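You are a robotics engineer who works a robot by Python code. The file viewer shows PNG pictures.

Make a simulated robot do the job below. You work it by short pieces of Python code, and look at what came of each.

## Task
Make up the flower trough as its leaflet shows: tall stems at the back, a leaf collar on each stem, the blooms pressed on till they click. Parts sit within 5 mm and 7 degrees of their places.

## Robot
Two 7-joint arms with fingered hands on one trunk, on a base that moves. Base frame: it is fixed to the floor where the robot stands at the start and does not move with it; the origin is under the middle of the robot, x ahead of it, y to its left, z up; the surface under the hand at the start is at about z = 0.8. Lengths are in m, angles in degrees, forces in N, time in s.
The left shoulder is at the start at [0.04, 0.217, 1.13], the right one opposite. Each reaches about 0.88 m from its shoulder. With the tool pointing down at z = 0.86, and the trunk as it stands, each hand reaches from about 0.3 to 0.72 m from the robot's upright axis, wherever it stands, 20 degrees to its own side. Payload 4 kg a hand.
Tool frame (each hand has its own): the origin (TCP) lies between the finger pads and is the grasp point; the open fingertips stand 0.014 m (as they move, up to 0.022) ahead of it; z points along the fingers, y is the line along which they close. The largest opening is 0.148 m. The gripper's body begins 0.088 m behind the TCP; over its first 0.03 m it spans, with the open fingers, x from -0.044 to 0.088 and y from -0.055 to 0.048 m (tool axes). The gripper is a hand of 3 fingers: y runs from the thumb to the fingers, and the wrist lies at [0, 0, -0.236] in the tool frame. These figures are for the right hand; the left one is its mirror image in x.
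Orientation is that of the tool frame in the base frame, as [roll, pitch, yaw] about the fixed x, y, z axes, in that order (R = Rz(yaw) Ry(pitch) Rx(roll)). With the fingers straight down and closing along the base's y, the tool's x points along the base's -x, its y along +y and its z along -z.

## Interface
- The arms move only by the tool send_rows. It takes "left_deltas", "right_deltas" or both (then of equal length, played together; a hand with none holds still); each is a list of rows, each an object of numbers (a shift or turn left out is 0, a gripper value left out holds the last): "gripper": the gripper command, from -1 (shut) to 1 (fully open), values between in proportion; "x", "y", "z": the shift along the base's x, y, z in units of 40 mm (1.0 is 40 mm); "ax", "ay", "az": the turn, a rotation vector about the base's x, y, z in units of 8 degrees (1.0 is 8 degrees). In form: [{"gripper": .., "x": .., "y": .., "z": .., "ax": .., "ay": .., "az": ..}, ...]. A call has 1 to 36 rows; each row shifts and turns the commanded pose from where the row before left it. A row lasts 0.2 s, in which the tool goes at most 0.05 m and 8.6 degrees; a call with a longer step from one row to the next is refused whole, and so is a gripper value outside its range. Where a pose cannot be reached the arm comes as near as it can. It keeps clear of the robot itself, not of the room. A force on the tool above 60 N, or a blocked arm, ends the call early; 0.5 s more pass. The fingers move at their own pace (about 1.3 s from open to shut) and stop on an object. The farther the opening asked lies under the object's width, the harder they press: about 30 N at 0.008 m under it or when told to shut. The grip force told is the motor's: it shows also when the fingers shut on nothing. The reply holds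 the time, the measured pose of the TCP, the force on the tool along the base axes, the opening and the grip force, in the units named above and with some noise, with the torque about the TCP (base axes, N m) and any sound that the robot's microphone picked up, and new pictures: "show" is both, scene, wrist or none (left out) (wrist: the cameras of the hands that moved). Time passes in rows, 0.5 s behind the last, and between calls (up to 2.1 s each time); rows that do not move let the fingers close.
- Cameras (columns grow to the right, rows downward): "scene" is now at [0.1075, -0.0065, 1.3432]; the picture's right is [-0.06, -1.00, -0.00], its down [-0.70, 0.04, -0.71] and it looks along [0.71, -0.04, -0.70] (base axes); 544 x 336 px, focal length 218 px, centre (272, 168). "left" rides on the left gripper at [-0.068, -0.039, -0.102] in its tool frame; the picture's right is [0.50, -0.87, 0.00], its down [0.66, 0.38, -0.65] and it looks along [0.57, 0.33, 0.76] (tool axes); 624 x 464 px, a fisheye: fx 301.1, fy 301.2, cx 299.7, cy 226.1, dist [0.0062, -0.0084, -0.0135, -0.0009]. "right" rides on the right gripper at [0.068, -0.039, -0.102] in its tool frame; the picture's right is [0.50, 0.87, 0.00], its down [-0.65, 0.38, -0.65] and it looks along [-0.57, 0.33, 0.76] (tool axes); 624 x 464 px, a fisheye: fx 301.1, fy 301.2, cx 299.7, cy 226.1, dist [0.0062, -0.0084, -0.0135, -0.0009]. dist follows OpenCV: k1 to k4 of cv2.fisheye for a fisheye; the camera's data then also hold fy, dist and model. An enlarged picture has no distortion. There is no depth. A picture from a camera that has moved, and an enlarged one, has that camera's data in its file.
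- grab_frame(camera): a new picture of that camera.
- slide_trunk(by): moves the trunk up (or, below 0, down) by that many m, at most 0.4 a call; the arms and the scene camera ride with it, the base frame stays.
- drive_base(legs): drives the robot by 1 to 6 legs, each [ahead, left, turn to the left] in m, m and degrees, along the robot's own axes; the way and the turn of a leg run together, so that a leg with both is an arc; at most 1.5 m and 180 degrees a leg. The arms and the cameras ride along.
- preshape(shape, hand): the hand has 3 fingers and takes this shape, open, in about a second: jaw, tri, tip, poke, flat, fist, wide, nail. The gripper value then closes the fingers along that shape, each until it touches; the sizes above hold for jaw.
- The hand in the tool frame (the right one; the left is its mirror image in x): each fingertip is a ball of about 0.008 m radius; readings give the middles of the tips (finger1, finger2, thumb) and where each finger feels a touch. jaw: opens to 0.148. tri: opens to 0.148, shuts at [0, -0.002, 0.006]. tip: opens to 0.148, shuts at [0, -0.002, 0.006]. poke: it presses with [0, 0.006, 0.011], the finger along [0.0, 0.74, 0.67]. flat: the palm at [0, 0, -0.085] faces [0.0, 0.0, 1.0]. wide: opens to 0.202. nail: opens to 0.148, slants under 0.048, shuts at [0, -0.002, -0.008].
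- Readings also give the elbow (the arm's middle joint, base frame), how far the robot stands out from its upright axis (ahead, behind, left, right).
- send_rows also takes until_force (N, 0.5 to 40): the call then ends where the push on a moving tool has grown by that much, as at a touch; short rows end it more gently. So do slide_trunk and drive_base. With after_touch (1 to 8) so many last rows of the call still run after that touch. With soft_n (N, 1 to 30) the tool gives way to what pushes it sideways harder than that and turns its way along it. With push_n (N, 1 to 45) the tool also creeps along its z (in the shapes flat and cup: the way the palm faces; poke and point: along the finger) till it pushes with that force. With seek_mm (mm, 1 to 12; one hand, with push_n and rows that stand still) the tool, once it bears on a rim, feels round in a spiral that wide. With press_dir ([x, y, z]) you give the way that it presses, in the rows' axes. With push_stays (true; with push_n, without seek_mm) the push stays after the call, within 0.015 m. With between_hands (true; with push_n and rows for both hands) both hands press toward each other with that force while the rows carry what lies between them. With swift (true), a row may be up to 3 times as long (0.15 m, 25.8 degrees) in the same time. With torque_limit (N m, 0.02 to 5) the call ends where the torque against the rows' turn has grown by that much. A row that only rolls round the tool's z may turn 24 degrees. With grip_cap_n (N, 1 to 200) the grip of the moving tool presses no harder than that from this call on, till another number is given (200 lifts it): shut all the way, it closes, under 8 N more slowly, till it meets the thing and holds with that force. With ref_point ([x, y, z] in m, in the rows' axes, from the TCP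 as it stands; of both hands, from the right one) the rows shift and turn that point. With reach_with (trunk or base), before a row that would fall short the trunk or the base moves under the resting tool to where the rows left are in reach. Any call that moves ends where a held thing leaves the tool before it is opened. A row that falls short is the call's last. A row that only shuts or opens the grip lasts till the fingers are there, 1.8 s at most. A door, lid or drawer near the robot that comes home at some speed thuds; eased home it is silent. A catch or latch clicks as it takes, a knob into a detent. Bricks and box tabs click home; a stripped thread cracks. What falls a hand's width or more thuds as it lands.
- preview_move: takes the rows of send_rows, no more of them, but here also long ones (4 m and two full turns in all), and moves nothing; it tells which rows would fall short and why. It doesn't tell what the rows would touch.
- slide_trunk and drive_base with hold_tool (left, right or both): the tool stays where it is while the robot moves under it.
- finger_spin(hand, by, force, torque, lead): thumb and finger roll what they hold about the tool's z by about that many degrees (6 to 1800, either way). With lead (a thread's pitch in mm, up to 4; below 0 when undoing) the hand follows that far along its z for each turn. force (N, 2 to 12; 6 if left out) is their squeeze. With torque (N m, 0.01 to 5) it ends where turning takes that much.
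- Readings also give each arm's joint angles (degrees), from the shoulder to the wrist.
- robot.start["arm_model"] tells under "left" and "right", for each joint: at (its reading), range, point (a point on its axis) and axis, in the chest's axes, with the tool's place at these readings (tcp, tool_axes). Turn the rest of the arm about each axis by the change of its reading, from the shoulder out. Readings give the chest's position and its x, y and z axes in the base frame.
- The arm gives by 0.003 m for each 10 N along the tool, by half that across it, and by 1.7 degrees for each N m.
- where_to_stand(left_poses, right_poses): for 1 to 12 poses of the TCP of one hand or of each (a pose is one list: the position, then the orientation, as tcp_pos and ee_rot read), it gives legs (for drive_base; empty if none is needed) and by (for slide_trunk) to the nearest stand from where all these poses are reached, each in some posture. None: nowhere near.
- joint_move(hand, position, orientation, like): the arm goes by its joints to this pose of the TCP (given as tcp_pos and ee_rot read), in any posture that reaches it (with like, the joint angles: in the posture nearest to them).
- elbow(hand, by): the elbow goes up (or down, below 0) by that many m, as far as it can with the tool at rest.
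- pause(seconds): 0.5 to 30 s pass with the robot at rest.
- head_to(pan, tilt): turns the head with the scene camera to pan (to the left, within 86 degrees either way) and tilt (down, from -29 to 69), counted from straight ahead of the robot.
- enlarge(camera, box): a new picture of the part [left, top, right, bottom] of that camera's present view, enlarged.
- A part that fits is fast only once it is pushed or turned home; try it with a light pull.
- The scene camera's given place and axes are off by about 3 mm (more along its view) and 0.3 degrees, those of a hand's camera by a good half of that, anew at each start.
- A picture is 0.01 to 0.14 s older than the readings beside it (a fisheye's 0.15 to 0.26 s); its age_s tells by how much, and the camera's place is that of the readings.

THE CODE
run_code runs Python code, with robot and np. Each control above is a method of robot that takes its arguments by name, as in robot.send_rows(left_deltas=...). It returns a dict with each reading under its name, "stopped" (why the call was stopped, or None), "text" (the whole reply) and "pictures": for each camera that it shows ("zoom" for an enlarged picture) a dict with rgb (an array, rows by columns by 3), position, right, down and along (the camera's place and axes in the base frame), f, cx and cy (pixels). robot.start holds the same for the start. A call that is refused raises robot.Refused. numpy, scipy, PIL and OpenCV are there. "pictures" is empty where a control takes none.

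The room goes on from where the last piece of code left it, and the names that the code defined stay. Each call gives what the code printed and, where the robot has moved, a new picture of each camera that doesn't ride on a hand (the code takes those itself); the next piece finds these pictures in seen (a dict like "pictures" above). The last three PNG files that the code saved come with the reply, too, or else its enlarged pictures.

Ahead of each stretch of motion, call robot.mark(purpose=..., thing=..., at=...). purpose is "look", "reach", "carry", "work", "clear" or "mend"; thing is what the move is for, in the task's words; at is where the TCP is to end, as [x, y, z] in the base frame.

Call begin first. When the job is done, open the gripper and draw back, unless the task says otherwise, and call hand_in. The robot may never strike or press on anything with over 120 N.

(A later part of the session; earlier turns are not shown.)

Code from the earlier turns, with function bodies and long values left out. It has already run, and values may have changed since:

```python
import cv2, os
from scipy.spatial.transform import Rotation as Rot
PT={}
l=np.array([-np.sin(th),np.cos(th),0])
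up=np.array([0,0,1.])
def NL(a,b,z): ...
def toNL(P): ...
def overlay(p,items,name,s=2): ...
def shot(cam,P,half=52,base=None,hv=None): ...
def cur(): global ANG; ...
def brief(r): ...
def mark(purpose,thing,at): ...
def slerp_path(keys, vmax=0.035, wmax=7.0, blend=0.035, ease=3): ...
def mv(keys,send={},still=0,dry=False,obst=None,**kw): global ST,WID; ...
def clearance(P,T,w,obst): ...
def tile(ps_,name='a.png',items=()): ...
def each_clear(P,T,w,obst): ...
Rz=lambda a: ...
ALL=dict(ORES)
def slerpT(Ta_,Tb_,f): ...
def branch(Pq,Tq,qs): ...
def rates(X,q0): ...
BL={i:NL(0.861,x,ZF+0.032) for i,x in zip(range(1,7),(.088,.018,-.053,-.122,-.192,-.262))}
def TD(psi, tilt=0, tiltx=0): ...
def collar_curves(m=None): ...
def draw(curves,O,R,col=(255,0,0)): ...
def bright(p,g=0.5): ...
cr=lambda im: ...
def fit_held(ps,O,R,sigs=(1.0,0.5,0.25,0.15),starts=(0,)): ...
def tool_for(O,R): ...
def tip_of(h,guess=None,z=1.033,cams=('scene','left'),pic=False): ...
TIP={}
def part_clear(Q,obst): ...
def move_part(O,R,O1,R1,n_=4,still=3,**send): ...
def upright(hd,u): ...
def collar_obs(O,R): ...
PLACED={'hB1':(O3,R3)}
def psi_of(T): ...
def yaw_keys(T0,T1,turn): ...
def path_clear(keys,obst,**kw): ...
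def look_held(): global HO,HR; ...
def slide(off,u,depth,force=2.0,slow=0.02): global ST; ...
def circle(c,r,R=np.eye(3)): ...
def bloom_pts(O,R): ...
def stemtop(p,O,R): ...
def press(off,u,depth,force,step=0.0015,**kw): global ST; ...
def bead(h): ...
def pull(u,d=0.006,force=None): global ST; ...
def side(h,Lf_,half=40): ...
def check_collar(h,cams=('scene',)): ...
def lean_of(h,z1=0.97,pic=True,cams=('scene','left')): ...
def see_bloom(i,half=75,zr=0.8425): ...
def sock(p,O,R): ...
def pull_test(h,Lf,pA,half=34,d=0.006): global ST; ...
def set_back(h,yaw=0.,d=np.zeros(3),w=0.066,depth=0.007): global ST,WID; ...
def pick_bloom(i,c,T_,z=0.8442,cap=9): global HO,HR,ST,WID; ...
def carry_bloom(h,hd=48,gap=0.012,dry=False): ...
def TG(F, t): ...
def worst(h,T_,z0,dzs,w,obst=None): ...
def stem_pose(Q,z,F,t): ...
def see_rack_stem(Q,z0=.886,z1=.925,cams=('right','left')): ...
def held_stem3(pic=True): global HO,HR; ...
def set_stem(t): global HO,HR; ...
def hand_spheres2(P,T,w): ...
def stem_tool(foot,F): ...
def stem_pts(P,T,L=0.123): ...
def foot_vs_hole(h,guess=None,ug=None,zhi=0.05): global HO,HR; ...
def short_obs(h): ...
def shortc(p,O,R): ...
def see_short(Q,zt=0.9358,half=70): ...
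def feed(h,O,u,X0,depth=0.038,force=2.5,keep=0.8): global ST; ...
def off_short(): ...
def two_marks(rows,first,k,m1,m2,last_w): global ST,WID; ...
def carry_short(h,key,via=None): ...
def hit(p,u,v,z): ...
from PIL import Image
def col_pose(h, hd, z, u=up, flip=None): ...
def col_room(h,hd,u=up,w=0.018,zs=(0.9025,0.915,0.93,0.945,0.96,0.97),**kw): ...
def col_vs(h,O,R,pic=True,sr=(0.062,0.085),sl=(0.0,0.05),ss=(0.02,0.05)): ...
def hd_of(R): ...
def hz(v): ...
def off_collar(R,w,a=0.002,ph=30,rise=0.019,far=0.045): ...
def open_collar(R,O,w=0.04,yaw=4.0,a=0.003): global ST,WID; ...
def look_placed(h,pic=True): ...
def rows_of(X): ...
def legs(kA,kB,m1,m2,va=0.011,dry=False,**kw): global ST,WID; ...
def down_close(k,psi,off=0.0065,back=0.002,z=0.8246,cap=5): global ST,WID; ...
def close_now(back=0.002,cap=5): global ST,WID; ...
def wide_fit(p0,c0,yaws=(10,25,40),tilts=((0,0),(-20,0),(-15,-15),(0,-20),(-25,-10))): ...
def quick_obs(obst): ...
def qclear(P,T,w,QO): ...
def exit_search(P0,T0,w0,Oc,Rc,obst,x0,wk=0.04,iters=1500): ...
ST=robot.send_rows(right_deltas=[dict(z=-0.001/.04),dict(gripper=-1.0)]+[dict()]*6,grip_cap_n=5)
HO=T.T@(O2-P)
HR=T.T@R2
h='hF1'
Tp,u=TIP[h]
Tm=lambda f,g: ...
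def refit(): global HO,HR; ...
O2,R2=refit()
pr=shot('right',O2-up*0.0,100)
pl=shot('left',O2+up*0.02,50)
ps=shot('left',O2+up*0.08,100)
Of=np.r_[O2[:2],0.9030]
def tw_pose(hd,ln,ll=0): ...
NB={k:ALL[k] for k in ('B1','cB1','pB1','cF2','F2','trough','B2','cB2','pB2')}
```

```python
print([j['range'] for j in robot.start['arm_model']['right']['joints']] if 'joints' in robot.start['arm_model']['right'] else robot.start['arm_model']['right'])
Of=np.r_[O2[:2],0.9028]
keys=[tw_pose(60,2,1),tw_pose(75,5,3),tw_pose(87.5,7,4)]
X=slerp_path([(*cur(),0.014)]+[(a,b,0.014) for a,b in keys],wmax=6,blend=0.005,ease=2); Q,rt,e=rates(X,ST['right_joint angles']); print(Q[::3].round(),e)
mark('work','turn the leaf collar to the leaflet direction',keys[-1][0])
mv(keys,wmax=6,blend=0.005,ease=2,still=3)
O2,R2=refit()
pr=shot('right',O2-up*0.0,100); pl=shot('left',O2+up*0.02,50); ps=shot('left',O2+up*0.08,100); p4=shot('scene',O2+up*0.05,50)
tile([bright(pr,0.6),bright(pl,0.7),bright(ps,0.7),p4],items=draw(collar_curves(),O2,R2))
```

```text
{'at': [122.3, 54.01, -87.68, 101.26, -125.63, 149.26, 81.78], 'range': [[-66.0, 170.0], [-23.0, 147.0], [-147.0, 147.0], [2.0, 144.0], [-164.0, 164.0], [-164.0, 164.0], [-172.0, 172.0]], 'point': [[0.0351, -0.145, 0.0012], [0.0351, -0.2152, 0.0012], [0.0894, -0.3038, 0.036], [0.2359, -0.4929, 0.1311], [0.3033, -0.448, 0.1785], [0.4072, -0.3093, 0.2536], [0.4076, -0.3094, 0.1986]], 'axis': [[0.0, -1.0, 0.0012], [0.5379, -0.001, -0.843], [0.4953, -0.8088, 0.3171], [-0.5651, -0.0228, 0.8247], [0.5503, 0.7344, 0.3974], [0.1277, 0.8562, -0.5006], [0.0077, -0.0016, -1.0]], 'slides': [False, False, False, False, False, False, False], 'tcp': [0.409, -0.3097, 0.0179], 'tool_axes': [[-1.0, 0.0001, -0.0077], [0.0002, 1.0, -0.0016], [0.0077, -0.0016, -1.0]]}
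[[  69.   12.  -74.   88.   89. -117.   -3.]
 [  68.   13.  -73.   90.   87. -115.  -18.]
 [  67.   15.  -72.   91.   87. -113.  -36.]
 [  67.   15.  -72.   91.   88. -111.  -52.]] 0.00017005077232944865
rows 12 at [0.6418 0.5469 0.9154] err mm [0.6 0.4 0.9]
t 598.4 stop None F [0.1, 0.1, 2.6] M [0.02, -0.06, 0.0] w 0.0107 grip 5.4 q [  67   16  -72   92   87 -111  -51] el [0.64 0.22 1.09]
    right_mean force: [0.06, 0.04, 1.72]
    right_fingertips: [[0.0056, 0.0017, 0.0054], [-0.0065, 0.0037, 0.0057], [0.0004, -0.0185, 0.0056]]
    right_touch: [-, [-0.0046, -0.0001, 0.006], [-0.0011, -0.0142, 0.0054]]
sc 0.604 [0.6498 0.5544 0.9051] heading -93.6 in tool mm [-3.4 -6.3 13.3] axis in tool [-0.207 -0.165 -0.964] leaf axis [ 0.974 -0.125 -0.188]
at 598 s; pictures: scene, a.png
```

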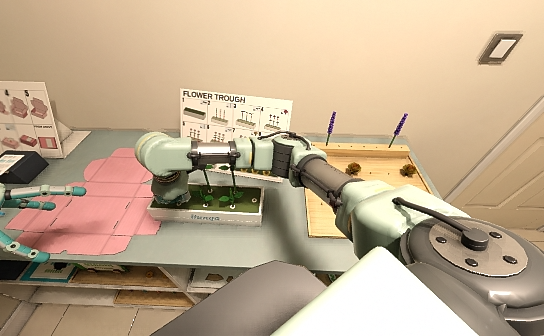

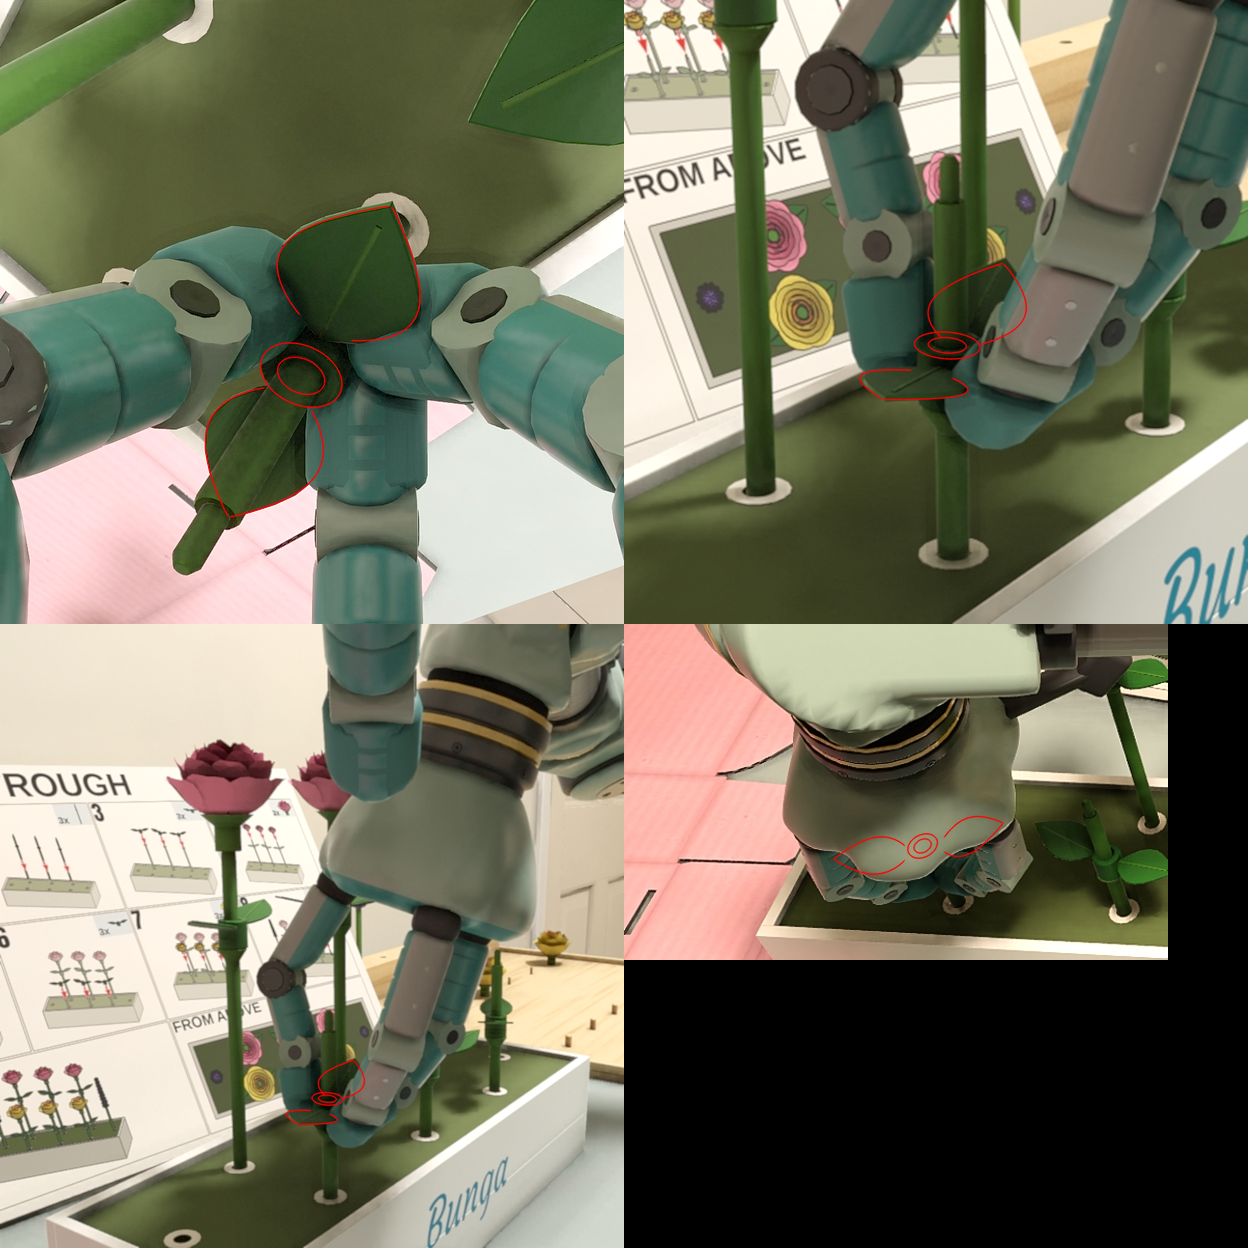

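```python
P,T=cur(); Oc=np.r_[O2[:2],O2[2]-0.001]
x0=np.array([-2,0,-1,0,-5,-3, -6,0,20,0,-10,-18, -40,-12,40,0,-8,-32.])
ks,xs=exit_search(P,T,0.014,Oc,upright(87,up),NB,x0)
XA=slerp_path([(P,T,0.014)]+ks,vmax=0.009,wmax=6,blend=0.006,ease=2); rA=rows_of(XA); print(len(rA),robot.preview_move(right_deltas=rA)['text'][:60]); Q,rt,e=rates(XA,ST['right_joint angles']); print(Q[::3].round(),e)
print({k:(toNL(v) if np.ndim(v)==1 else v) for k,v in BL.items()})
```

```text
[[  9.    1.8 -12.5 -10.2 -15.    7.3]
 [-12.9 -17.   27.    3.   -9.3 -13.5]
 [-39.9 -12.5  40.    0.   -8.  -32.2]]
['col', 'stem', 'B1', 'cB1', 'pB1', 'cF2', 'F2', 'trough', 'B2', 'cB2', 'pB2']
[ 2.2  1.8 12.3 12.1 30.   6.6 15.6  8.6 11.6 18.5 10.8]
[ 2.2  3.   5.8  7.8  4.4  3.   4.5 11.5 20.3 23.1 26.2 29.9 34.1 38.6]
13 every row is in reach
right fingertips at the last pose, as 
[[  67.   15.  -71.   91.   87. -111.  -52.]
 [  68.   11.  -78.   88.   84. -118.  -53.]
 [  69.   12.  -79.   94.   85. -122.  -39.]
 [  70.   14.  -78.  101.   88. -125.  -21.]
 [  77.    8.  -84.   96.  101. -132.    4.]] 0.00011337629148937702
{1: array([0.8603, 0.0891, 0.8445]), 2: array([0.8604, 0.0191, 0.8445]), 3: array([ 0.861 , -0.053 ,  0.8445]), 4: array([ 0.861 , -0.122 ,  0.8445]), 5: array([ 0.861 , -0.192 ,  0.8445]), 6: array([ 0.861 , -0.262 ,  0.8445])}
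at 598 s; pictures: scene
```

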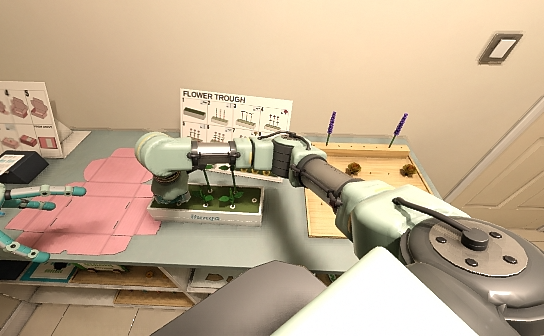

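```python
def exit_keys(x,wk=0.04):
    P0,T0=cur(); c0=P0+T0[:,2]*0.006; ks=[]
    for v in np.reshape(x,(-1,6)):
        Tk=Rot.from_rotvec(NL(*v[3:6]),degrees=True).as_matrix()@T0; ks.append((c0+NL(*v[:3])*1e-3-Tk[:,2]*0.006,Tk,wk))
    return ks
own={'col':collar_obs(Oc,upright(87,up)),'stem':(np.array([Oc+up*s for s in np.linspace(-0.034,0.055,40)]),0.0035)}
QO=quick_obs({**own,**NB}); print([k for k,_,_ in QO])
for x in ([-2,-1,0,0,-5,3, -3,-1,20,0,-11,0, -22,-12,27,0,-11,-10, -42,-22,45,0,-9,-25],[-1,-1,-1,-3,-7,2, -2,-1,19,-3,-12,-2, -22,-12,27,0,-11,-12, -42,-22,45,0,-9,-25]):
    ks=exit_keys(x); XA=slerp_path([(P,T,0.014)]+ks,vmax=0.005,wmax=3,blend=0.006,ease=1)
    C_=np.array([qclear(*a,QO) for a in XA])*1e3; print(C_.min(0).round(1)); print(C_[:,0].round(1)); print(C_[:,1].round(1))
```

```text
['col', 'stem', 'B1', 'cB1', 'pB1', 'cF2', 'F2', 'trough', 'B2', 'cB2', 'pB2']
[-7.  -4.2 12.7 10.  24.6 11.6 20.9 22.   9.2 10.8  9.5]
[-7.  -2.8  2.2  3.   3.3  5.   8.6 12.5 16.3 20.2 23.6 25.7 28.7 32.3 36.1 40.3 44.7]
[-4.2  0.   3.6  3.7  3.   2.1  0.5 -0.9 -0.8  1.5  4.9  8.7 12.6 16.7 21.  25.5 30.2]
[-7.  -4.2 13.   9.9 24.6 11.7 22.1 21.2  9.2 10.8  9.5]
[-7.  -3.8 -0.2  3.1  1.4  1.3  3.   7.  11.1 15.2 19.3 23.4 25.6 28.7 32.3 36.2 40.3 44.7]
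[-4.2 -0.8  2.6  4.3  3.5  2.7  2.   0.3 -0.3  0.2  2.5  5.9  9.6 13.3 17.2 21.3 25.6 30.2]
at 598 s; pictures: none, as the robot has not moved
```

```python
best=None
for x in ([-2,-1,0,0,-5,3, -2,-1,20,0,-11,0, -11,-19,26,0,-11,-8, -40,-26,46,0,-9,-25],[-2,-1,0,0,-5,3, -1,-1,20,0,-11,0, -8,-19,26,0,-11,-6, -38,-28,48,0,-9,-25],[-2,-1,0,0,-5,3, -1,-1,20,0,-11,-2, -11,-17,28,0,-11,-14, -40,-24,48,0,-9,-28]):
    ks=exit_keys(x); XA=slerp_path([(P,T,0.014)]+ks,vmax=0.005,wmax=3,blend=0.006,ease=1)
    C_=np.array([qclear(*a,QO) for a in XA])*1e3; print(C_[2:].min(0).round(1)); sc=min(C_[2:,:2].min()+3,C_[:,2:].min())
    if best is None or sc>best[0]: best=(sc,ks)
print(best[0]); ks=best[1]
if best[0]>4.5:
    WID=0.014; XA=slerp_path([(P,T,WID)]+ks,vmax=0.009,wmax=4,blend=0.005,ease=2); rA=rows_of(XA); print(len(rA),robot.preview_move(right_deltas=rA)['text'][:30])
    mark('clear','leaf collar on the left short stem',XA[-1][0])
    ST=robot.send_rows(right_deltas=rA+[{}]); WID=0.04; brief(ST)
    PLACED['hF1']=(np.r_[PT['hF1'][:2],0.9035],upright(87,up)); O2,R2=look_placed('hF1')
```

```text
[ 2.2  2.8 13.1  9.9 30.5 11.3 20.8 22.  16.7 18.2 12.4]
[ 2.3  3.8 13.1  9.8 29.6 11.  20.7 22.1 16.8 18.4 12. ]
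[ 1.7  3.8 13.1  9.8 30.  11.6 20.9 22.  16.9 18.3 13.5]
5.253890958050867
12 every row is in reach
right fi
t 601.5 stop None F [0.0, 0.1, 0.9] M [0.0, -0.01, 0.0] w 0.0412 grip 0.0 q [  79   11  -86  102  103 -132    4] el [0.64 0.25 1.16]
    right_fingertips: [[0.0235, 0.0137, 0.0057], [-0.0236, 0.0134, 0.0058], [-0.0002, -0.0279, 0.0055]]
sc 0.602 [0.6495 0.552  0.9064] heading 90.2 in tool mm [-28.3 -10.2  73.1] axis in tool [-0.18  -0.418 -0.89 ] leaf axis [-0.84   0.537 -0.083]
at 601 s; pictures: scene, a.png
```

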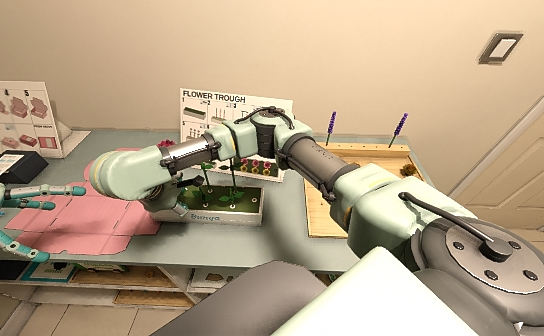

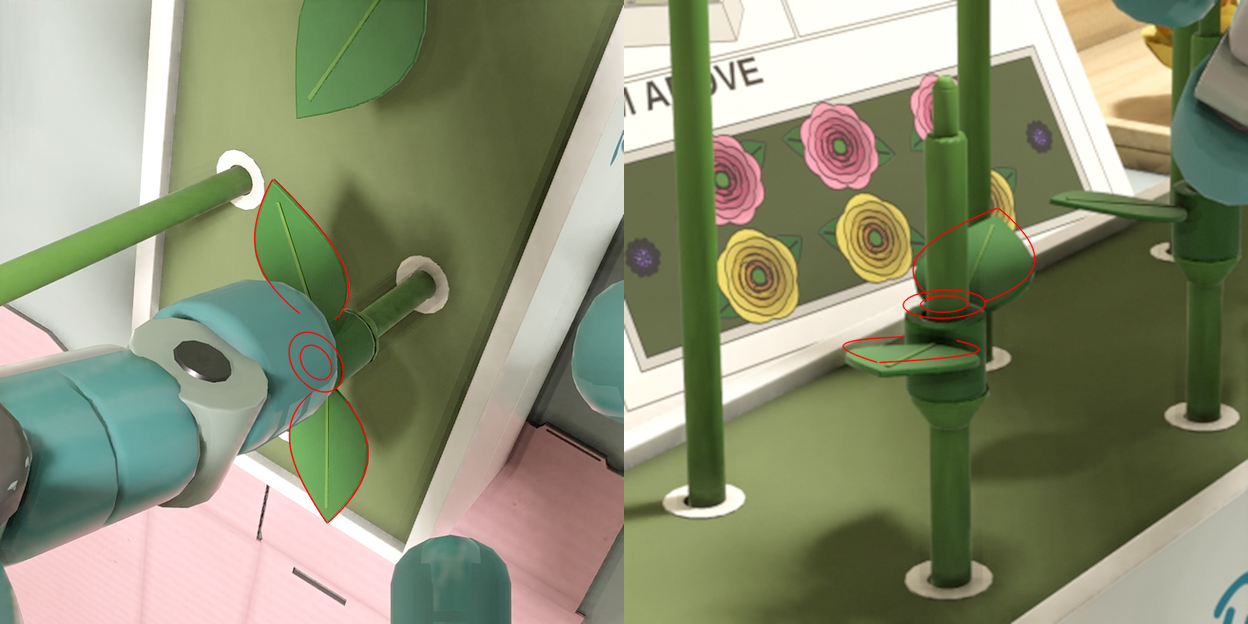

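```python
PLACED['hF1']=(np.r_[O2[:2],0.9035],upright(90,up)); ALL['cF1']=collar_obs(*PLACED['hF1'])
BK={k:ALL[k] for k in ('B1','B2','B3','cB1','cB2','cB3','pB1','pB2','pB3','trough','cF1','cF2','cF3')}
for k in ('pB1','pB2','pB3'): print(k,toNL(ALL[k][0].mean(0)),ALL[k][0][:,2].min(),ALL[k][0][:,2].max())
for hh in ('hF1','hF2','hF3'):
    for psi in (-31,-21,-11,89,99,109):
        out=[]
        for t in (0,4,8):
            T_=Rot.from_rotvec(-l*t,degrees=True).as_matrix()@TD(psi)
            for w in (0.052,0.066):
                r=[clearance(np.r_[PT[hh][:2],0.948+0.027+dz]-T_[:,2]*0.006,T_,w,BK) for dz in (0,0.02,0.04,0.06,0.08)]; a=min(r); out.append((round(r[0][0]*1e3),round(a[0]*1e3),a[1]))
        print(hh,psi,out)
print(clearance(np.r_[PT['hF2'][:2],0.981],TD(99),0.052,BK))
```

```text
pB1 [0.706  0.5497 1.0535] 1.026 1.069
pB2 [0.7044 0.4645 1.0528] 1.0252999999999999 1.0682999999999998
pB3 [0.703  0.3781 1.0523] 1.0248 1.0677999999999999
hF1 -31 [(2, 2, 'cB1'), (0, 0, 'cB1'), (2, 2, 'cB1'), (2, 2, 'cB1'), (2, 2, 'cB1'), (1, 1, 'cB1')]
hF1 -21 [(4, 4, 'pB1'), (4, 4, 'pB1'), (9, 9, 'pB1'), (9, 7, 'pB2'), (10, 10, 'cB1'), (11, 9, 'pB2')]
hF1 -11 [(3, 3, 'pB1'), (4, 4, 'pB1'), (8, 5, 'pB1'), (8, 6, 'pB1'), (11, 6, 'pB1'), (11, 6, 'pB1')]
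hF1 89 [(2, 2, 'cB1'), (0, 0, 'cB1'), (2, 2, 'cB1'), (2, 2, 'cB1'), (2, 2, 'cB1'), (1, 1, 'cB1')]
hF1 99 [(4, 4, 'pB1'), (4, 4, 'pB1'), (9, 9, 'pB1'), (9, 7, 'pB2'), (10, 10, 'cB1'), (11, 9, 'pB2')]
hF1 109 [(3, 3, 'pB1'), (4, 4, 'pB1'), (8, 5, 'pB1'), (8, 6, 'pB1'), (11, 6, 'pB1'), (11, 6, 'pB1')]
hF2 -31 [(4, 4, 'pB2'), (4, 4, 'pB2'), (10, 8, 'pB1'), (10, 5, 'pB1'), (15, 9, 'pB2'), (10, 6, 'pB1')]
hF2 -21 [(4, 4, 'pB2'), (4, 4, 'pB2'), (5, 5, 'cB2'), (5, 5, 'cB3'), (6, 6, 'cB2'), (4, 4, 'cB3')]
hF2 -11 [(-1, -1, 'cB2'), (-2, -2, 'cB2'), (-2, -2, 'cB2'), (-3, -3, 'cB2'), (-2, -2, 'cB2'), (-5, -5, 'cB2')]
hF2 89 [(4, 4, 'pB2'), (4, 4, 'pB2'), (10, 8, 'pB1'), (10, 5, 'pB1'), (15, 9, 'pB2'), (10, 6, 'pB1')]
hF2 99 [(4, 4, 'pB2'), (4, 4, 'pB2'), (5, 5, 'cB2'), (5, 5, 'cB3'), (6, 6, 'cB2'), (4, 4, 'cB3')]
hF2 109 [(-1, -1, 'cB2'), (-2, -2, 'cB2'), (-2, -2, 'cB2'), (-3, -3, 'cB2'), (-2, -2, 'cB2'), (-5, -5, 'cB2')]
hF3 -31 [(2, 2, 'cB3'), (0, 0, 'cB3'), (2, 2, 'cB3'), (0, 0, 'cB2'), (2, 2, 'cB3'), (-1, -1, 'cB2')]
hF3 -21 [(5, 5, 'pB3'), (3, 3, 'cB2'), (8, 8, 'cB2'), (3, 3, 'cB2'), (9, 9, 'cB2'), (3, 3, 'cB2')]
hF3 -11 [(3, 3, 'pB3'), (3, 3, 'pB3'), (7, 4, 'pB3'), (7, 5, 'pB3'), (10, 5, 'pB3'), (10, 5, 'pB3')]
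hF3 89 [(2, 2, 'cB3'), (0, 0, 'cB3'), (2, 2, 'cB3'), (0, 0, 'cB2'), (2, 2, 'cB3'), (-1, -1, 'cB2')]
hF3 99 [(5, 5, 'pB3'), (3, 3, 'cB2'), (8, 8, 'cB2'), (3, 3, 'cB2'), (9, 9, 'cB2'), (3, 3, 'cB2')]
hF3 109 [(3, 3, 'pB3'), (3, 3, 'pB3'), (7, 4, 'pB3'), (7, 5, 'pB3'), (10, 5, 'pB3'), (10, 5, 'pB3')]
(0.0040935127650696766, 'pB2', [-29.0, -17.0, -102.0])
at 601 s; pictures: none, as the robot has not moved
```

```python
P,T=cur(); print(psi_of(T))
i=1; Tg=TD(85); Pg=np.r_[BL[i][:2],0.8422]
turn=(psi_of(Tg)-psi_of(T)+180)%360-180
Tm=lambda f,g:Rz(turn*f)@slerpT(T,Rz(-turn)@Tg,g)
keys=[(NL(.595,.46,1.0),Tm(.15,.15),0.045),(NL(.62,.30,1.01),Tm(.5,.5),0.055),(NL(.74,.15,.97),Tm(.85,.95),0.064),(Pg+up*0.065,Tg,0.064),(Pg+up*0.045,Tg,0.064)]
X=path_clear(keys,ALL,vmax=0.04,blend=0.03,ease=3); Q,rt,e=rates(X,ST['right_joint angles']); print(Q[::3].round(),Q[-1].round(),rt.round(),e)
print(robot.preview_move(right_deltas=rows_of(X))['text'])
print({a:b for a,b in each_clear(Pg,Tg,0.062,ALL).items() if b<30},branch(Pg,Tg,Q[-1]))
```

```text
143.86418621250328
17 rows {'b1': (26.0, 17), 'pB2': (37.5, 2), 'pB3': (30.7, 4), 'F1': (30.6, 0), 'F2': (27.1, 2)}
[[  78.   11.  -86.  101.  102. -132.    3.]
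 [  88.   18.  -89.  113.  118. -132.   19.]
 [  91.   36.  -90.  126.  126. -127.   29.]
 [  85.   57.  -83.  125.  124. -122.   18.]
 [  75.   71.  -76.  111.  121. -112.   -3.]
 [  68.   69.  -73.   85.  115. -103.  -23.]] [ 65.  66. -73.  77. 112. -99. -30.] [ 4.  7.  3. 10.  7.  3.  7.] 0.00019122709704694552
every row is in reach
right fingertips at the last pose, as now bent (base frame): [[0.811, -0.209, 0.88], [0.858, -0.213, 0.88], [0.831, -0.253, 0.88]]
{'b1': 4.7, 'tray': 11.8, 'floor': 17.3} (array([ 60.2303,  64.0305, -72.6323,  73.3061, 108.0706, -92.0242, -33.96  ]), np.float64(5.551050021720982e-05))
at 601 s; pictures: scene
```

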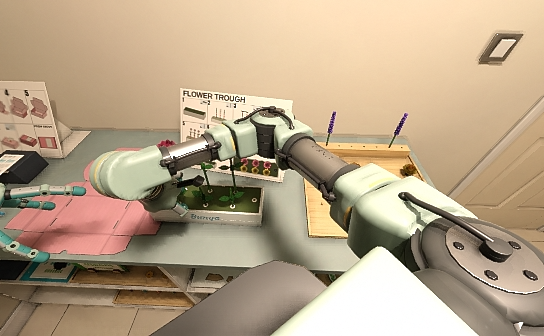

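```python
mark('reach','yellow bloom',Pg)
mv(keys,vmax=0.04,blend=0.03,ease=3,still=2)
pcs=[]
for hh in ('hF1','hF2','hF3','hB1','hB2','hB3'):
    pc,Oc,Rc=check_collar(hh); PLACED[hh]=(Oc,Rc); ALL['c'+hh[1:]]=collar_obs(Oc,Rc); lean_of(hh,0.945 if hh[1]=='F' else 0.97,pic=False)
c,r_=see_bloom(1)
```

```text
rows 19 at [0.8599 0.0879 0.8855] err mm [-0.4 -1.2 -1.7]
t 606.3 stop None F [-0.5, -0.7, 0.7] M [-0.04, -0.01, 0.03] w 0.0634 grip 0.0 q [ 66  67 -74  79 112 -98 -29] el [ 0.65 -0.1   1.17]
    right_mean force: [-0.03, 0.19, 0.06]
    right_fingertips: [[0.0342, 0.02, 0.0055], [-0.0338, 0.0201, 0.0058], [-0.0002, -0.0395, 0.0058]]
hF1 collar [0.6504 0.5518 0.9035] heading 90.2 sc 0.91
hF1 lean (n,l) deg [ 0.01 -0.57] offset at hole [-0.3 -0.3  0. ]
hF2 collar [0.6489 0.4665 0.9031] heading 50.2 sc 0.91
hF2 lean (n,l) deg [ 0.18 -0.41] offset at hole [-0.2 -0.2  0. ]
hF3 collar [0.6497 0.3793 0.9025] heading 91.4 sc 0.94
hF3 lean (n,l) deg [ 1.67 -2.19] offset at hole [ 0.5 -0.5  0. ]
hB1 collar [0.7049 0.5494 0.9794] heading 87.9 sc 1.35
hB1 lean (n,l) deg [-0.01 -0.52] offset at hole [-0.4 -0.4  0. ]
hB2 collar [0.7035 0.4643 0.9796] heading 47.1 sc 1.03
hB2 lean (n,l) deg [-0.18 -0.52] offset at hole [ 0.5 -0.4  0. ]
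hB3 collar [0.7021 0.3785 0.9788] heading 89.5 sc 1.22
hB3 lean (n,l) deg [ 0.01 -0.8 ] offset at hole [-0.2 -0.4  0. ]
bloom 1 [0.8601 0.0903 0.8425] r 26.0 rms 0.48 in tool [-0.8  2.2 43. ]
at 606 s; pictures: scene, a.png
```

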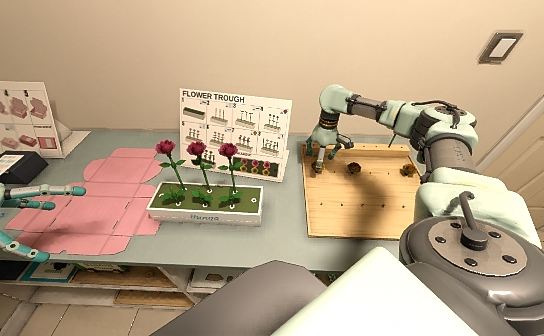

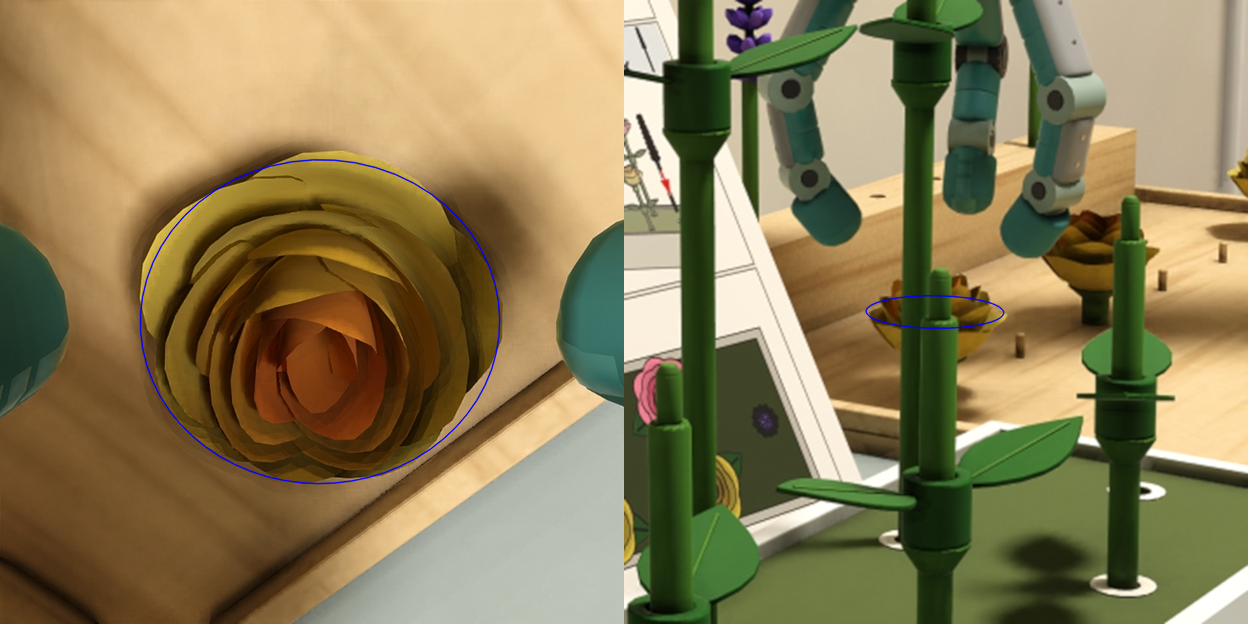

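```python
Q3=np.r_[BL[3][:2],0.81]; pl=shot('left',Q3+up*0.022,6); Q6=np.r_[BL[6][:2],0.81]; pl6=shot('left',Q6+up*0.022,5); ps=shot('scene',Q3+up*0.022,8); pr=shot('right',Q3+up*0.022,45)
def prof(Q,p):
    v=Q-p['position']; sd=np.cross(v,up); sd/=np.linalg.norm(sd); pr_=[(0,6),(12,6),(17,12),(21,19),(26,23.5),(29,25.5),(32,27),(36,24),(40,20),(43,15),(45,8)]
    return [([Q+up*a*1e-3+s*sd*b*1e-3 for a,b in pr_],(0,0,255)) for s in (1,-1)]+[(circle(Q,0.006),(255,0,0)),(circle(Q+up*0.032,0.0265),(255,0,0))]
ims=[]
for Q,p in ((Q3,pl),(Q6,pl6),(Q3,ps),(Q3,pr)):
    im=overlay(bright(p,0.8),prof(Q,p),None,1)
    if p['cam']=='left': im=im[::-1,::-1]
    if p['cam']=='scene': im=cv2.resize(im[:,104:440],(624,624),interpolation=cv2.INTER_CUBIC)
    ims.append(im)
Image.fromarray(np.vstack([np.hstack(ims[:2]),np.hstack(ims[2:])])).save('a.png')
```

```text
at 606 s; pictures: a.png
```

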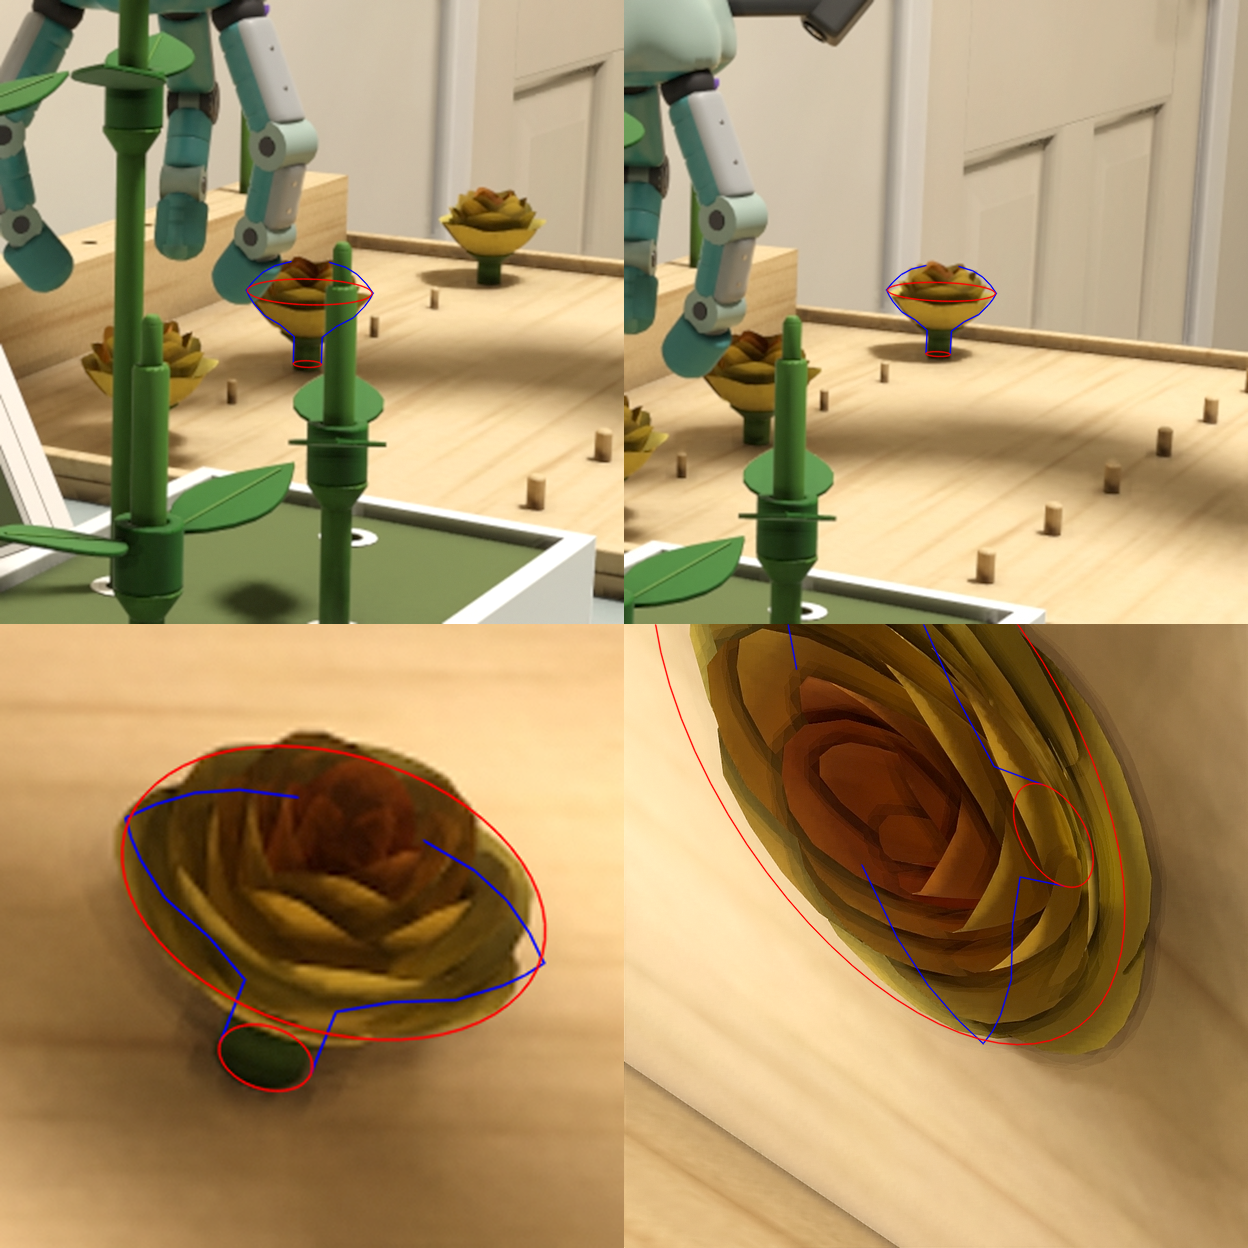

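```python
def pick_bloom2(i,c,T_,z=0.8418,cap=9,bias=np.zeros(3)):
    global ST,WID,HO,HR
    Pg=np.r_[c[:2],z]+bias; mv([(Pg+up*0.02,T_,0.06),(Pg+up*0.001,T_,0.06)],vmax=0.012,ease=2,blend=0.01,still=2)
    c,r_=see_bloom(i,100,zr=0.8412); P,T=cur(); d=np.r_[c[:2],z]-P; print('step',(toNL(d)*1e3).round(1))
    return c,d
def close_bloom(i,c,d,cap=9):
    global ST,WID,HO,HR
    rows=[dict(x=float(d[0]/.04),y=float(d[1]/.04),z=float(d[2]/.04))] if np.linalg.norm(d)>0.001 else []
    ST=robot.send_rows(right_deltas=rows+[dict(gripper=-1.0),dict(),dict()],grip_cap_n=cap); WID=0.048; brief(ST); P,T=cur(); print(toNL(P))
    HO=T.T@(np.r_[P[:2],0.81]-P); HR=T.T@upright(psi_of(T)+90,up); ALL.pop('b%d'%i,None)
    tile([shot('right',c,100),shot('scene',c,14)])
BL[1]=c
c,d=pick_bloom2(1,c,Tg)
```

```text
rows 7 at [0.8601 0.0904 0.843 ] err mm [0.  0.2 0.2]
t 607.7 stop None F [-0.2, 0.6, 0.0] M [0.02, -0.02, -0.01] w 0.061 grip 0.0 q [ 62  65 -74  76 108 -92 -32] el [ 0.65 -0.09  1.15]
    right_mean force: [0.13, -0.27, -0.31]
    right_fingertips: [[0.0328, 0.0186, 0.0066], [-0.0333, 0.0187, 0.0049], [0.0004, -0.0377, 0.0056]]
bloom 1 [0.8622 0.0918 0.8412] r 25.6 rms 0.95 in tool [-2.4  0.8  1.8]
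step [ 2.1  1.4 -1.2]
at 608 s; pictures: scene, a.png
```

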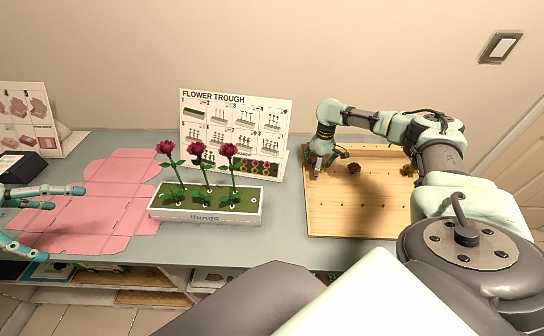

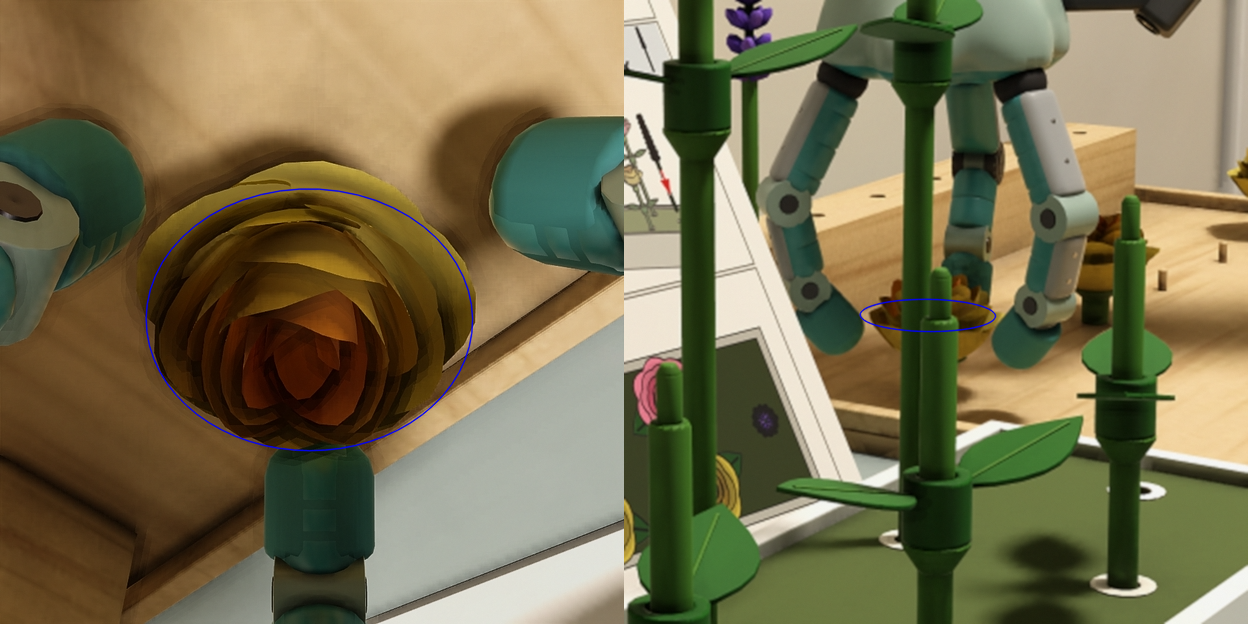

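```python
P,T=cur(); pl=shot('left',P,6); its=[]
for ft in ST['right_fingertips']:
    C_=P+T@np.array(ft); v=C_-pl['position']; v/=np.linalg.norm(v); e1=np.cross(v,up); e1/=np.linalg.norm(e1); e2=np.cross(v,e1)
    its.append(([C_+0.008*(e1*np.cos(a)+e2*np.sin(a)) for a in np.linspace(0,2*np.pi,40)],(255,255,0)))
Q=np.r_[BL[1][:2],0.81]
im=overlay(bright(pl,0.8),its+prof(Q,pl),None,1)[::-1,::-1]; Image.fromarray(np.ascontiguousarray(im[150:450,150:450])).resize((1050,1050),Image.BICUBIC).save('a.png')
```

```text
at 608 s; pictures: a.png
```

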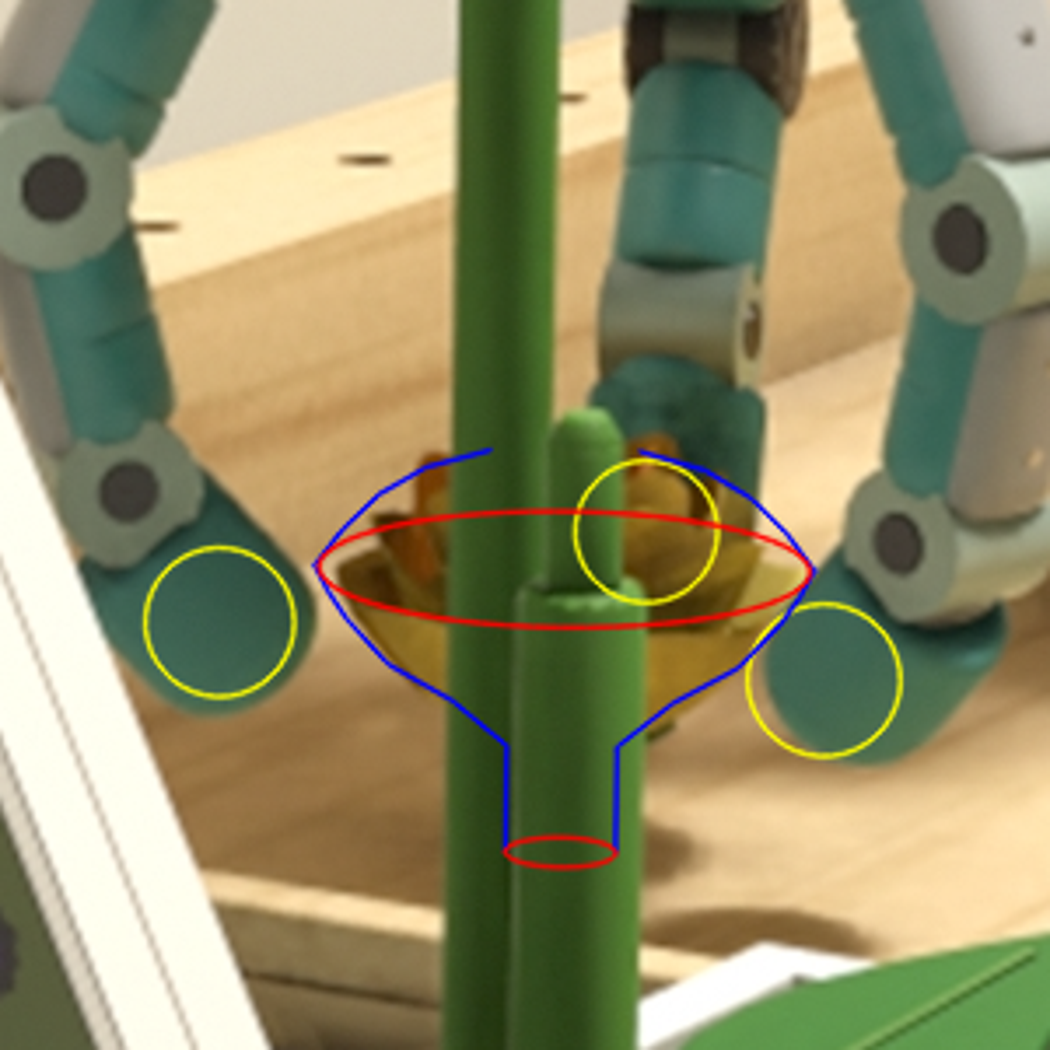

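```python
close_bloom(1,BL[1],NL(0.0022,0.0005,0.0))
```

```text
t 609.4 stop None F [0.1, 0.3, -0.5] M [0.01, 0.01, 0.0] w 0.0468 grip 8.7 q [ 62  64 -74  75 108 -92 -32] el [ 0.65 -0.09  1.15]
    right_mean force: [-0.08, 0.09, 0.31]
    right_fingertips: [[0.0264, 0.0151, 0.005], [-0.0254, 0.0153, 0.0045], [0.0002, -0.03, 0.0047]]
    right_touch: [[0.0209, 0.0116, 0.0049], [-0.0213, 0.0116, 0.0048], [-0.0002, -0.025, 0.0035]]
[0.8615 0.0922 0.8428]
at 609 s; pictures: scene, a.png
```

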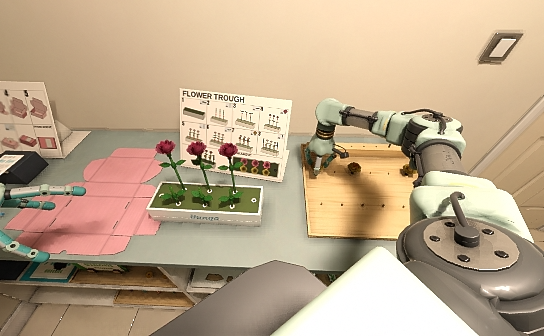

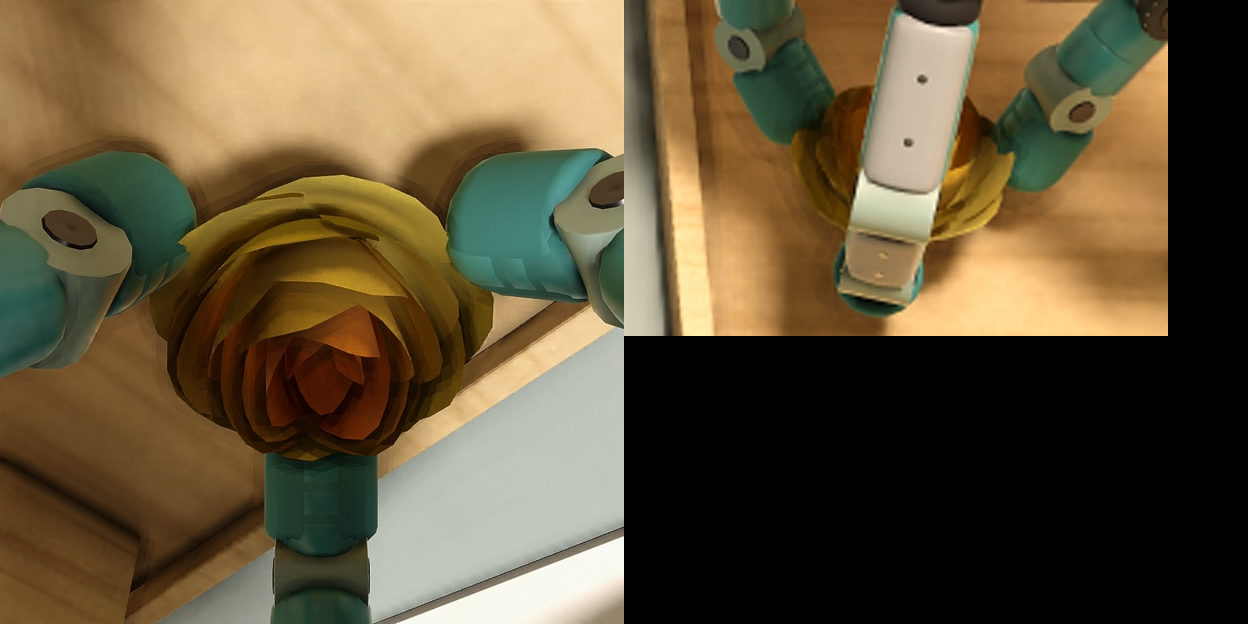

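```python
def plan_yellow(h,psi,gap=0.010,lean=2.0):
    Tp,u=TIP[h]; P,T=cur(); ut=u+NL(-np.radians(lean),0,0); ut/=np.linalg.norm(ut)
    Pt,Tt=tool_for(Tp+u*gap,upright(psi+90,ut)); turn=(psi_of(Tt)-psi_of(T)+180)%360-180; m=yaw_keys(T,Tt,turn); lt=toNL(Pt)[1]; lp=toNL(P)[1]
    keys=[(P+up*0.025,T),(P+up*0.06,T),(NL(.76,min(lp+.08,.16),.985),m(.3)),(NL(.615,.27,1.02),m(.7))]+([(NL(.595,lt-.05,1.018),m(.95))] if lt>.42 else [])+[(Pt+NL(-.045,-.008,.006),Tt),(Pt+NL(-.02,0,.002),Tt),(Pt,Tt)]
    X=path_clear(keys,ALL,blend=0.02,vmax=0.036); Q,rt,e=rates(X,ST['right_joint angles']); print(Q[-1].round(),round(e,4),'q4',Q[:,3].max().round(),[part_clear(bloom_pts(x[0]+x[1]@HO,x[1]@HR),ALL) for x in X[1::2]])
    print('down:',{k:v for k,v in each_clear(Pt-u*(gap+.0095),Tt,0.048,ALL).items() if v<30},'open:',{k:v for k,v in each_clear(Pt-u*(gap+.0095),Tt,0.06,ALL).items() if v<30})
    return keys,Pt,Tt
h='hF1'; TIP[h]=tip_of(h,z=PT[h][2]+0.0895,pic=False)
for psi in (99,102,105): keys,Pt,Tt=plan_yellow(h,psi)
```

```text
[('scene', 'r3.55', 'sc1.04', 'w1.00', [-0.0, -0.0]), ('left', 'r3.40', 'sc0.81', 'w1.00', [-0.0, -0.0])]
hF1 tip [0.6496 0.551  0.9583] lean [-0.24 -0.43] shifts [array([ 0.3, -0.1,  0.2]), array([ 1.1, -0.1,  0.7])]
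22 rows {'B1': (35.8, 22), 'B2': (31.4, 22), 'tray': (13.5, 0), 'floor': (17.8, 0), 'cB1': (13.9, 22), 'cB2': (31.1, 22), 'pB1': (17.5, 22), 'pB2': (9.6, 22), 'pB3': (27.6, 14), 'F1': (34.6, 21)}
[  86.    8.  -80.   68.  121. -119.   15.] 0.0001 q4 128.0 [(12, 'floor'), (64, 'tray'), (86, 'leaflet'), (117, 'leaflet'), (109, 'cB3'), (91, 'cB3'), (71, 'pB3'), (43, 'F3'), (52, 'F2'), (57, 'F1'), (12, 'F1')]
down: {'B2': 29.8, 'cB1': 10.5, 'cB2': 28.6, 'pB1': 7.6, 'pB2': 18.3, 'F1': 22.5} open: {'B2': 27.7, 'cB1': 10.4, 'cB2': 23.1, 'pB1': 7.6, 'pB2': 16.6, 'F1': 27.8}
22 rows {'B1': (33.9, 22), 'B2': (31.2, 22), 'tray': (13.5, 0), 'floor': (17.8, 0), 'cB1': (15.8, 22), 'cB2': (30.6, 22), 'pB1': (15.0, 22), 'pB2': (9.4, 22), 'pB3': (29.1, 13), 'F1': (34.9, 21)}
[  86.    8.  -80.   68.  121. -120.   13.] 0.0001 q4 128.0 [(12, 'floor'), (64, 'tray'), (86, 'leaflet'), (117, 'leaflet'), (109, 'cB3'), (91, 'cB3'), (71, 'pB3'), (43, 'F3'), (52, 'F2'), (57, 'F1'), (12, 'F1')]
down: {'B2': 29.5, 'cB1': 12.9, 'cB2': 28.1, 'pB1': 7.6, 'pB2': 18.1, 'F1': 22.5} open: {'B2': 27.3, 'cB1': 13.0, 'cB2': 22.4, 'pB1': 7.6, 'pB2': 16.3, 'F1': 27.8}
22 rows {'B1': (31.9, 22), 'B2': (31.3, 22), 'tray': (13.5, 0), 'floor': (17.8, 0), 'cB1': (17.5, 22), 'cB2': (30.2, 22), 'pB1': (12.5, 22), 'pB2': (9.3, 22), 'pB3': (30.5, 13), 'F1': (35.3, 21)}
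[  85.    8.  -79.   68.  121. -120.   10.] 0.0001 q4 128.0 [(12, 'floor'), (64, 'tray'), (86, 'leaflet'), (117, 'leaflet'), (109, 'cB3'), (91, 'cB3'), (71, 'pB3'), (43, 'F3'), (52, 'F2'), (57, 'F1'), (12, 'F1')]
down: {'B2': 29.6, 'cB1': 15.3, 'cB2': 27.8, 'pB1': 7.8, 'pB2': 18.1, 'F1': 22.6} open: {'B2': 27.4, 'cB1': 15.3, 'cB2': 21.9, 'pB1': 7.8, 'pB2': 16.3, 'F1': 27.8}
at 609 s; pictures: 2857_zoom.png, 2859_zoom.png
```

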